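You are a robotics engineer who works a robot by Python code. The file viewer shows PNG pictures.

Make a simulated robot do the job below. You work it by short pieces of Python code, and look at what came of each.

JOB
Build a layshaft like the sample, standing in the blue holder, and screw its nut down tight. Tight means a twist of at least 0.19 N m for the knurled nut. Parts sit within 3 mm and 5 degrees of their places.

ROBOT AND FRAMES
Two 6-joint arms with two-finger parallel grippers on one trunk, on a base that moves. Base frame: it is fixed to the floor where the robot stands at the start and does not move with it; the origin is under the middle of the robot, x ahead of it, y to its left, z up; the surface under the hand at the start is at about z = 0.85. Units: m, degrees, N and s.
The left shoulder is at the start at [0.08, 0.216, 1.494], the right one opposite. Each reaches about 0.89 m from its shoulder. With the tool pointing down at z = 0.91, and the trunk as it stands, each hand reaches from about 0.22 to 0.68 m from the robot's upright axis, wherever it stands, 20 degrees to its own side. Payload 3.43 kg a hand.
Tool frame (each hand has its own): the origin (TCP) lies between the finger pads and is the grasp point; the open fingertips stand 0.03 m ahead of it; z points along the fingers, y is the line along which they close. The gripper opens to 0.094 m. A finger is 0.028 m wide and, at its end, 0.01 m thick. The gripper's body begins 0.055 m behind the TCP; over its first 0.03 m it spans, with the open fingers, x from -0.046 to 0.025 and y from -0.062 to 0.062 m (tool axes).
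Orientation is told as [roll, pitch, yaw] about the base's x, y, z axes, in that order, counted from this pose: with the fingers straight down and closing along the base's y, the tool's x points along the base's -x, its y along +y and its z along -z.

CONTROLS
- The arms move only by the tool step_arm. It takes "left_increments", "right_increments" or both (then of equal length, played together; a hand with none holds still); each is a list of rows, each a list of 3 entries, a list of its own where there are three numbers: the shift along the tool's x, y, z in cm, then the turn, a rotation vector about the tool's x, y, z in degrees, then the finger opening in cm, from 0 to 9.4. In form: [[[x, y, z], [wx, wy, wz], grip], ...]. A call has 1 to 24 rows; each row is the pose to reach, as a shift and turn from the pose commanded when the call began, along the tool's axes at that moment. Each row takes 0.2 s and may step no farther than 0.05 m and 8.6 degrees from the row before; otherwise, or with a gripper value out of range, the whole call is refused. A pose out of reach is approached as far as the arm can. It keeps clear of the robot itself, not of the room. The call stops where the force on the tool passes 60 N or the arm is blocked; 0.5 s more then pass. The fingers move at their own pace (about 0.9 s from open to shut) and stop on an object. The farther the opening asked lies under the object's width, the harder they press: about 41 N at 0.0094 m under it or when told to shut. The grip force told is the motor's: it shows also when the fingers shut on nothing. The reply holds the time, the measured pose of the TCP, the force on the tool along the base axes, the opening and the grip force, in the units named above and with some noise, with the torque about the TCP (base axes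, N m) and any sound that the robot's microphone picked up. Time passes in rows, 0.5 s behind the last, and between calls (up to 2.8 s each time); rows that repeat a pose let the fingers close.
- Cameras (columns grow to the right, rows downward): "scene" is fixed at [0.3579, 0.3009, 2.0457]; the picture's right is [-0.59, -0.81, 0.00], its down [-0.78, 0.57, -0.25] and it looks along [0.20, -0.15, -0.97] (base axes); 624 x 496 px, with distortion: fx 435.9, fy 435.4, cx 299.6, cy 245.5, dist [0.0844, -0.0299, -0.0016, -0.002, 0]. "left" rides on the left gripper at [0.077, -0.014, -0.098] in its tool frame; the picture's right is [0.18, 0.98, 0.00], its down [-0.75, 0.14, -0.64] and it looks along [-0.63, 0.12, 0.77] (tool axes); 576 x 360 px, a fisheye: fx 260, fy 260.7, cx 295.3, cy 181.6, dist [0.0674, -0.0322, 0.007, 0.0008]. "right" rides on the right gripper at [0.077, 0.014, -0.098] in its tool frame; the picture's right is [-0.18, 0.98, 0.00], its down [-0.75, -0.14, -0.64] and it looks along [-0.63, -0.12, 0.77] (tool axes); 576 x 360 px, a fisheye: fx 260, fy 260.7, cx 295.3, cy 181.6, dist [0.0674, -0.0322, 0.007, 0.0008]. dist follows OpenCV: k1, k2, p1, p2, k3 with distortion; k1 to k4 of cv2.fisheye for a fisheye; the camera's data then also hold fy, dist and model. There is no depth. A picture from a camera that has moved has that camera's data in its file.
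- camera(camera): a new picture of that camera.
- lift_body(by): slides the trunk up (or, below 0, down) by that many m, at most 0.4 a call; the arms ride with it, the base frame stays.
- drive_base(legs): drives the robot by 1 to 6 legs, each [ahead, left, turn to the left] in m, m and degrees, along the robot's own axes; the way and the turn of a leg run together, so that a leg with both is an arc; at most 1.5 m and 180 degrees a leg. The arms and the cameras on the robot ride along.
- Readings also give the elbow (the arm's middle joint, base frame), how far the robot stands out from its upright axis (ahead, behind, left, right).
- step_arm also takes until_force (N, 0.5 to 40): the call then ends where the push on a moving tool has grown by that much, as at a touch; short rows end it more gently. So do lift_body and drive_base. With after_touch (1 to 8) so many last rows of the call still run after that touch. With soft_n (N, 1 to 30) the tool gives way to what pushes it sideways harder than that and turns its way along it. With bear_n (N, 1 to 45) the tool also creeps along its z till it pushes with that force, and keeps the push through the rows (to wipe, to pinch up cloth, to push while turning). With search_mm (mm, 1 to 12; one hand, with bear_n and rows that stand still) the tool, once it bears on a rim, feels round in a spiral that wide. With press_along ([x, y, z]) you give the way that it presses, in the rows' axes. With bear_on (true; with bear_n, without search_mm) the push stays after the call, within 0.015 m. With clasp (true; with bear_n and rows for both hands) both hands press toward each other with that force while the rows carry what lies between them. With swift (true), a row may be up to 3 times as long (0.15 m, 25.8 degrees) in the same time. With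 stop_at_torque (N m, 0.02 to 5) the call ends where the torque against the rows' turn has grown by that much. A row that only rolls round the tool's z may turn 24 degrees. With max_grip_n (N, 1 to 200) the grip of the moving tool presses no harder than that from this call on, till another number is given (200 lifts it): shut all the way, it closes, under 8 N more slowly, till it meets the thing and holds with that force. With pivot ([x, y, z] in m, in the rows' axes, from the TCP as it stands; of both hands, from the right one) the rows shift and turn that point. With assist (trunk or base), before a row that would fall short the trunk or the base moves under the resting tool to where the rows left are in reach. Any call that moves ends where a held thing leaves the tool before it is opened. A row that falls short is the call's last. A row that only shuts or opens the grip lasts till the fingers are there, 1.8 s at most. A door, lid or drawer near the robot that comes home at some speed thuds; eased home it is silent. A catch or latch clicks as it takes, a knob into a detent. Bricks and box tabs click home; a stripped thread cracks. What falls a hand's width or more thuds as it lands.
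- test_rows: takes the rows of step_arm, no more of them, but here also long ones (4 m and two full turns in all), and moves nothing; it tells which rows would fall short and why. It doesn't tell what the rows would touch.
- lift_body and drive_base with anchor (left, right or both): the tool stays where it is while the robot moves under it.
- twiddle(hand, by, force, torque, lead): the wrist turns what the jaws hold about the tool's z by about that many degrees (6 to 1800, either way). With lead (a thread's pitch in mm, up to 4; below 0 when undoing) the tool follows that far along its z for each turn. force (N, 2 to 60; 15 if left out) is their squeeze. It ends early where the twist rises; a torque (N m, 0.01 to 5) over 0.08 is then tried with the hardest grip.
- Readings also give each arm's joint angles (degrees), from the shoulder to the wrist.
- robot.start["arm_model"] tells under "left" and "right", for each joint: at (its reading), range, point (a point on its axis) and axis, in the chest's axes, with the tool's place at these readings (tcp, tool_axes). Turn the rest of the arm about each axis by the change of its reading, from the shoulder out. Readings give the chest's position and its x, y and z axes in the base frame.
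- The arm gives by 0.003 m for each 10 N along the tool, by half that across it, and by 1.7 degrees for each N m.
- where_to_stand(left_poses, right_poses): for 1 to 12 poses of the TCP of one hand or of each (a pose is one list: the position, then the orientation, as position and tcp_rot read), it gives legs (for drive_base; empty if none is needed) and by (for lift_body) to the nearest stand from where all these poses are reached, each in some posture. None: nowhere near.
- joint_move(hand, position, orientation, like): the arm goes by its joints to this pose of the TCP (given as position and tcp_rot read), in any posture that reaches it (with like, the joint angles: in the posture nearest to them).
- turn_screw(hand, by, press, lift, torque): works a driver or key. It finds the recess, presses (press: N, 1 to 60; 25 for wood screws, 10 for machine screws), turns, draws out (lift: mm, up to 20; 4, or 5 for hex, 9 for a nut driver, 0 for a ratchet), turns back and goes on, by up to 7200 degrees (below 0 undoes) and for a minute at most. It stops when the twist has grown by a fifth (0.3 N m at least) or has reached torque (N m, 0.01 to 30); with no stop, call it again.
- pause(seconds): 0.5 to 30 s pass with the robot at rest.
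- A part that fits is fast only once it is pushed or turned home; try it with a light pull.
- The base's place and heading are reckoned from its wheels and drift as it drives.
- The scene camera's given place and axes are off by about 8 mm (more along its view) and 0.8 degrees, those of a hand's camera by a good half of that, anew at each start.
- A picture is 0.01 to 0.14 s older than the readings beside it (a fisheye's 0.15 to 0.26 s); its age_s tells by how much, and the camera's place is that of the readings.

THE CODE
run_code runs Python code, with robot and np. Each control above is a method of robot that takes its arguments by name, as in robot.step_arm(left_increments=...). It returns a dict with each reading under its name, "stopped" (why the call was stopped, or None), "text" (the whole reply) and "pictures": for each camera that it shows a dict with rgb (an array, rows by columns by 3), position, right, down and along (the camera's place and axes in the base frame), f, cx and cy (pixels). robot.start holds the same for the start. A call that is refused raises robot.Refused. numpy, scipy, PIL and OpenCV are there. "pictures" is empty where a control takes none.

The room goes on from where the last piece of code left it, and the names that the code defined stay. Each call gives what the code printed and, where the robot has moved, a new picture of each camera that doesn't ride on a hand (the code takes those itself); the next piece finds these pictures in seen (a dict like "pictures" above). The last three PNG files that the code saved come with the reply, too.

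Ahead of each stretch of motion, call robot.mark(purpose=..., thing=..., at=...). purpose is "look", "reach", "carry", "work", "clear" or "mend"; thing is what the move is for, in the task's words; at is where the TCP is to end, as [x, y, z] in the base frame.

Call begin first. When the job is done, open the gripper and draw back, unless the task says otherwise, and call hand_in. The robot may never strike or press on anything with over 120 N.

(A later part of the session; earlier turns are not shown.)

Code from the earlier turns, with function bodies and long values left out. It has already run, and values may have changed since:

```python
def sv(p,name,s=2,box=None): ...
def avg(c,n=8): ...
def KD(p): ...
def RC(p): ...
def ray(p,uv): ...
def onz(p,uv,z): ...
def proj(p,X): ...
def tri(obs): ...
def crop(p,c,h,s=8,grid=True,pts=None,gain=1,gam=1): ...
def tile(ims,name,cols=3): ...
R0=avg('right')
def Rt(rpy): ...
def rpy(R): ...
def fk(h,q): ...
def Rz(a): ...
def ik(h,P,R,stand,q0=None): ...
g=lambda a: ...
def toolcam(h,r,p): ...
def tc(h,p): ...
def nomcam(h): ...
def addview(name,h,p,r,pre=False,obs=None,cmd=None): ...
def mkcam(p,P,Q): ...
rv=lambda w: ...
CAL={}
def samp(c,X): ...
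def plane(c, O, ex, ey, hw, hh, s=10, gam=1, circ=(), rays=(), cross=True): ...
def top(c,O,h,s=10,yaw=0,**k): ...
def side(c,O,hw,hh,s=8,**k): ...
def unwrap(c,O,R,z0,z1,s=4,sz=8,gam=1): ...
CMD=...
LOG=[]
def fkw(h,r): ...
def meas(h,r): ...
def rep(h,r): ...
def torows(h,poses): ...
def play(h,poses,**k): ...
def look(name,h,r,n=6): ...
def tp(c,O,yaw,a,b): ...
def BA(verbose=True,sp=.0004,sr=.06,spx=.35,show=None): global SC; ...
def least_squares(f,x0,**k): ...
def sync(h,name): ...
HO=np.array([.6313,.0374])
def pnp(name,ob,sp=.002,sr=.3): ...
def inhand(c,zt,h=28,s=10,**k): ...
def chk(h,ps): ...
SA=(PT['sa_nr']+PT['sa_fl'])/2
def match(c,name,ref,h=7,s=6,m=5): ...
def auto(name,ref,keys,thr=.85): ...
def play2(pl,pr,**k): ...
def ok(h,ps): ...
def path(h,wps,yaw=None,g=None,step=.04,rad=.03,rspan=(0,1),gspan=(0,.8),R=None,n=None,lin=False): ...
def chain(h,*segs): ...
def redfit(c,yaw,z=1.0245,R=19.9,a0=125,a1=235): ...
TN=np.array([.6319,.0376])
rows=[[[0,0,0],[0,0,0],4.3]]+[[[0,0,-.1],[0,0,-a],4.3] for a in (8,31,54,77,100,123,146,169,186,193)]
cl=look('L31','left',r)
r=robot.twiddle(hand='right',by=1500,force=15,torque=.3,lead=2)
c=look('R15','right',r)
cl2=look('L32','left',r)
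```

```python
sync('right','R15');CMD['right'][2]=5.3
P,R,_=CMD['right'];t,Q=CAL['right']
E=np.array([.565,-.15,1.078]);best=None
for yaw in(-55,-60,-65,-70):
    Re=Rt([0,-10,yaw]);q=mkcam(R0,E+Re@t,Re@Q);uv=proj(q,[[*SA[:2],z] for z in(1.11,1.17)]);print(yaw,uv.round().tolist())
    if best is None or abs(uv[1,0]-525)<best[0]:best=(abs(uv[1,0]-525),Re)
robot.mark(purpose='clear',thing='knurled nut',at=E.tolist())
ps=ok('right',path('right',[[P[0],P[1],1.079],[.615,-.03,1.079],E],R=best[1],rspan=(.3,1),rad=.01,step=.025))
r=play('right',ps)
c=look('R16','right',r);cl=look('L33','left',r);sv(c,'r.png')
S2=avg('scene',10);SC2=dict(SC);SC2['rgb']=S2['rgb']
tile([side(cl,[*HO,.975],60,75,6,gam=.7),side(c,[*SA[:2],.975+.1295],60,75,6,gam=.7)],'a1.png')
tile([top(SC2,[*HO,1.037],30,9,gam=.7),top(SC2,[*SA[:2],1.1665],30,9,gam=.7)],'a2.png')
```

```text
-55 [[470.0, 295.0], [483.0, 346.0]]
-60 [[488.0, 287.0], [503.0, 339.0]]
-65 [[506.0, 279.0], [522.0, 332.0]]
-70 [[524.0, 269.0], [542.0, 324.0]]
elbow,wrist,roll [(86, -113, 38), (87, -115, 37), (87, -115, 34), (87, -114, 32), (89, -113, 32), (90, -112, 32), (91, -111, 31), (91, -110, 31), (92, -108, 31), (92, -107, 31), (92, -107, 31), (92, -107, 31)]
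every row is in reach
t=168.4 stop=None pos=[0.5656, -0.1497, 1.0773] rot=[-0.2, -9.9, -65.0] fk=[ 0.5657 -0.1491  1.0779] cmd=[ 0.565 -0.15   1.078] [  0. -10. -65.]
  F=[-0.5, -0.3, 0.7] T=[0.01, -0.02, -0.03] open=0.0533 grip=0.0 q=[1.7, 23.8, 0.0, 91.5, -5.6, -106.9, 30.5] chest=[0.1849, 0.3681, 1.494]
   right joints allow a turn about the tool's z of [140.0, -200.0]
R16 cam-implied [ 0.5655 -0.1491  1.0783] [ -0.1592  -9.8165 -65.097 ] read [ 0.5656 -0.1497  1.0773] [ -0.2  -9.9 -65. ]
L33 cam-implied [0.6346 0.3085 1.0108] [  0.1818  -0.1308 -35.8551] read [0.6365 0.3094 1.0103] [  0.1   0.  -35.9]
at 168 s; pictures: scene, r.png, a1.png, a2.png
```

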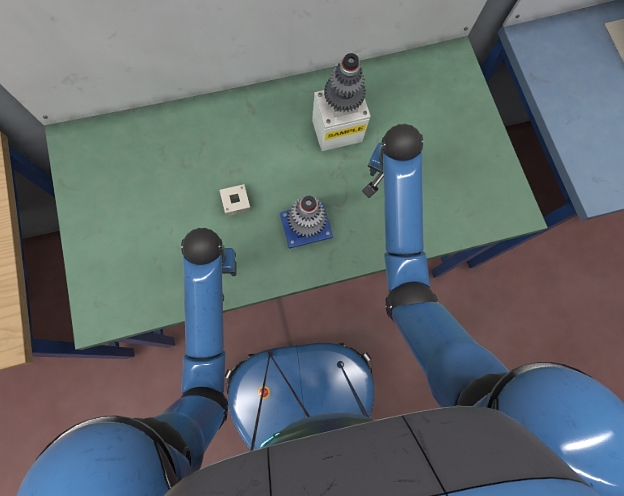

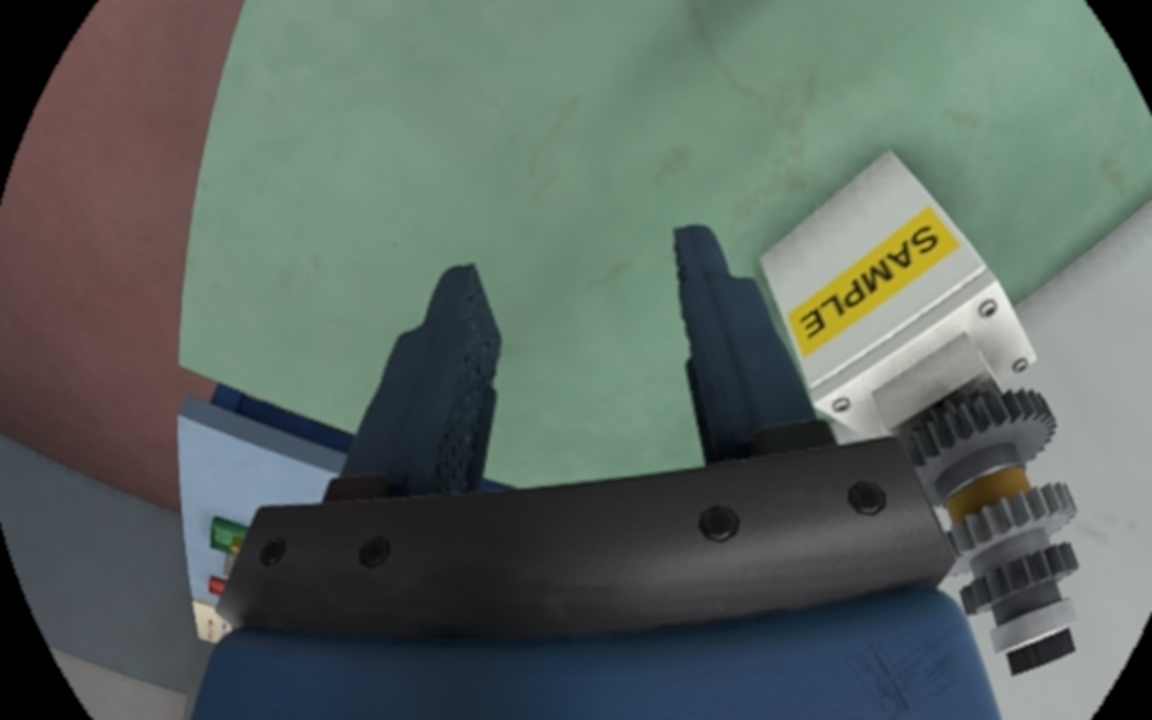

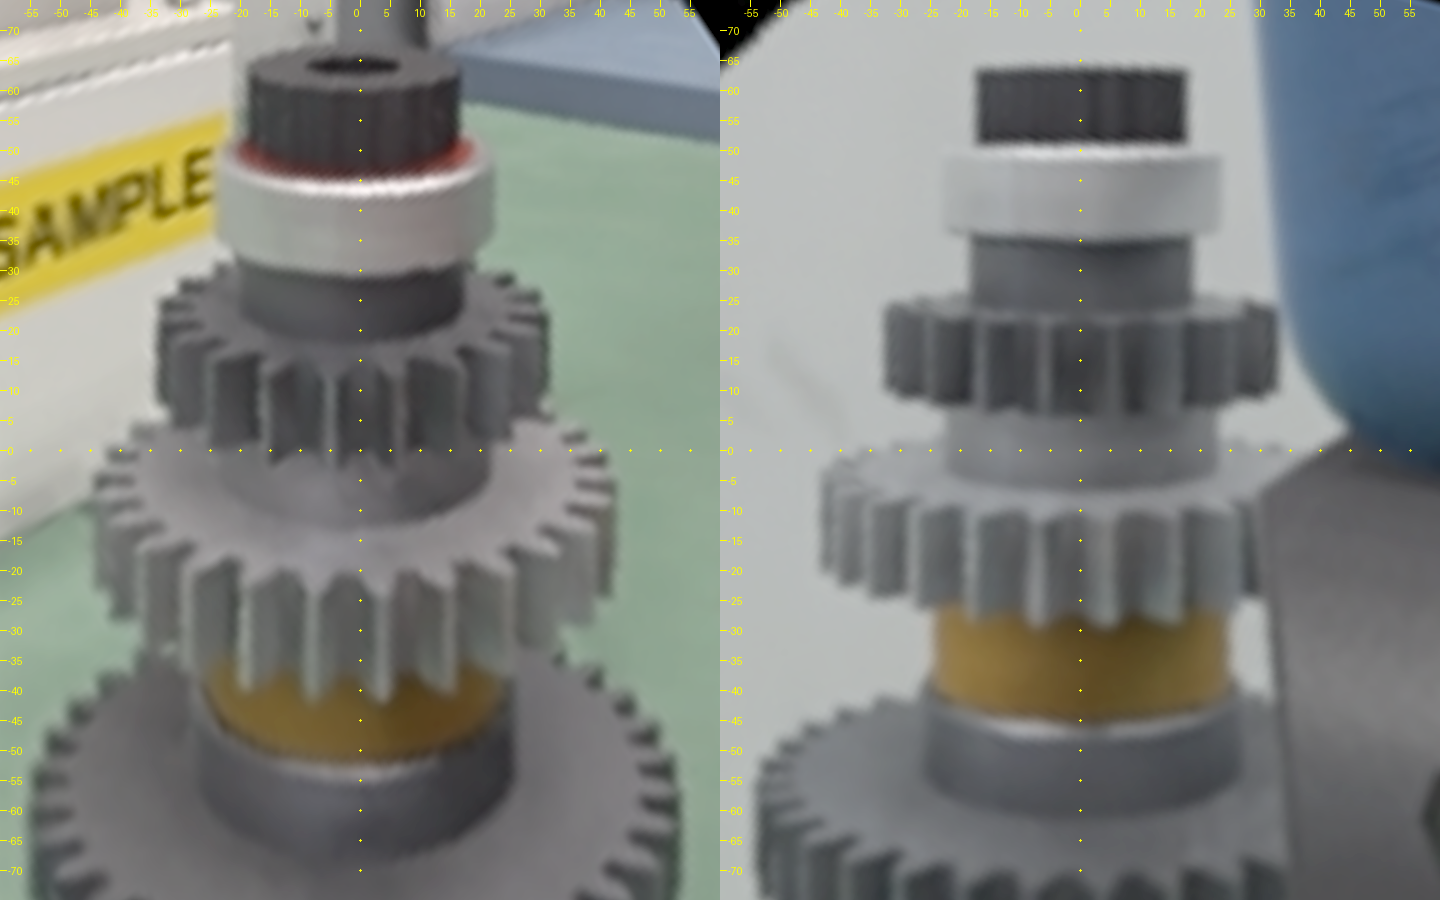

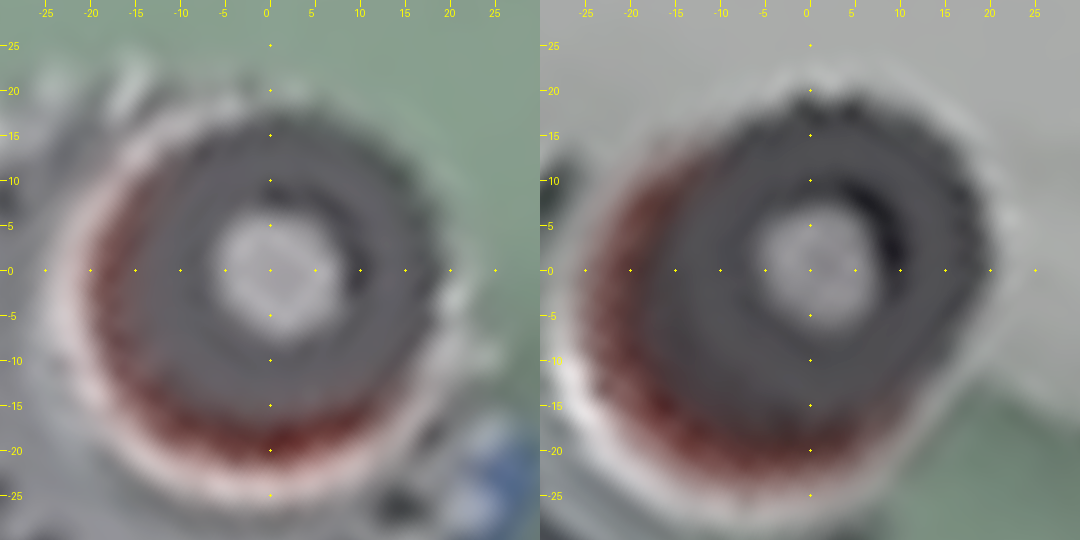

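Request:
hand_in()

```text
Handed in.
```

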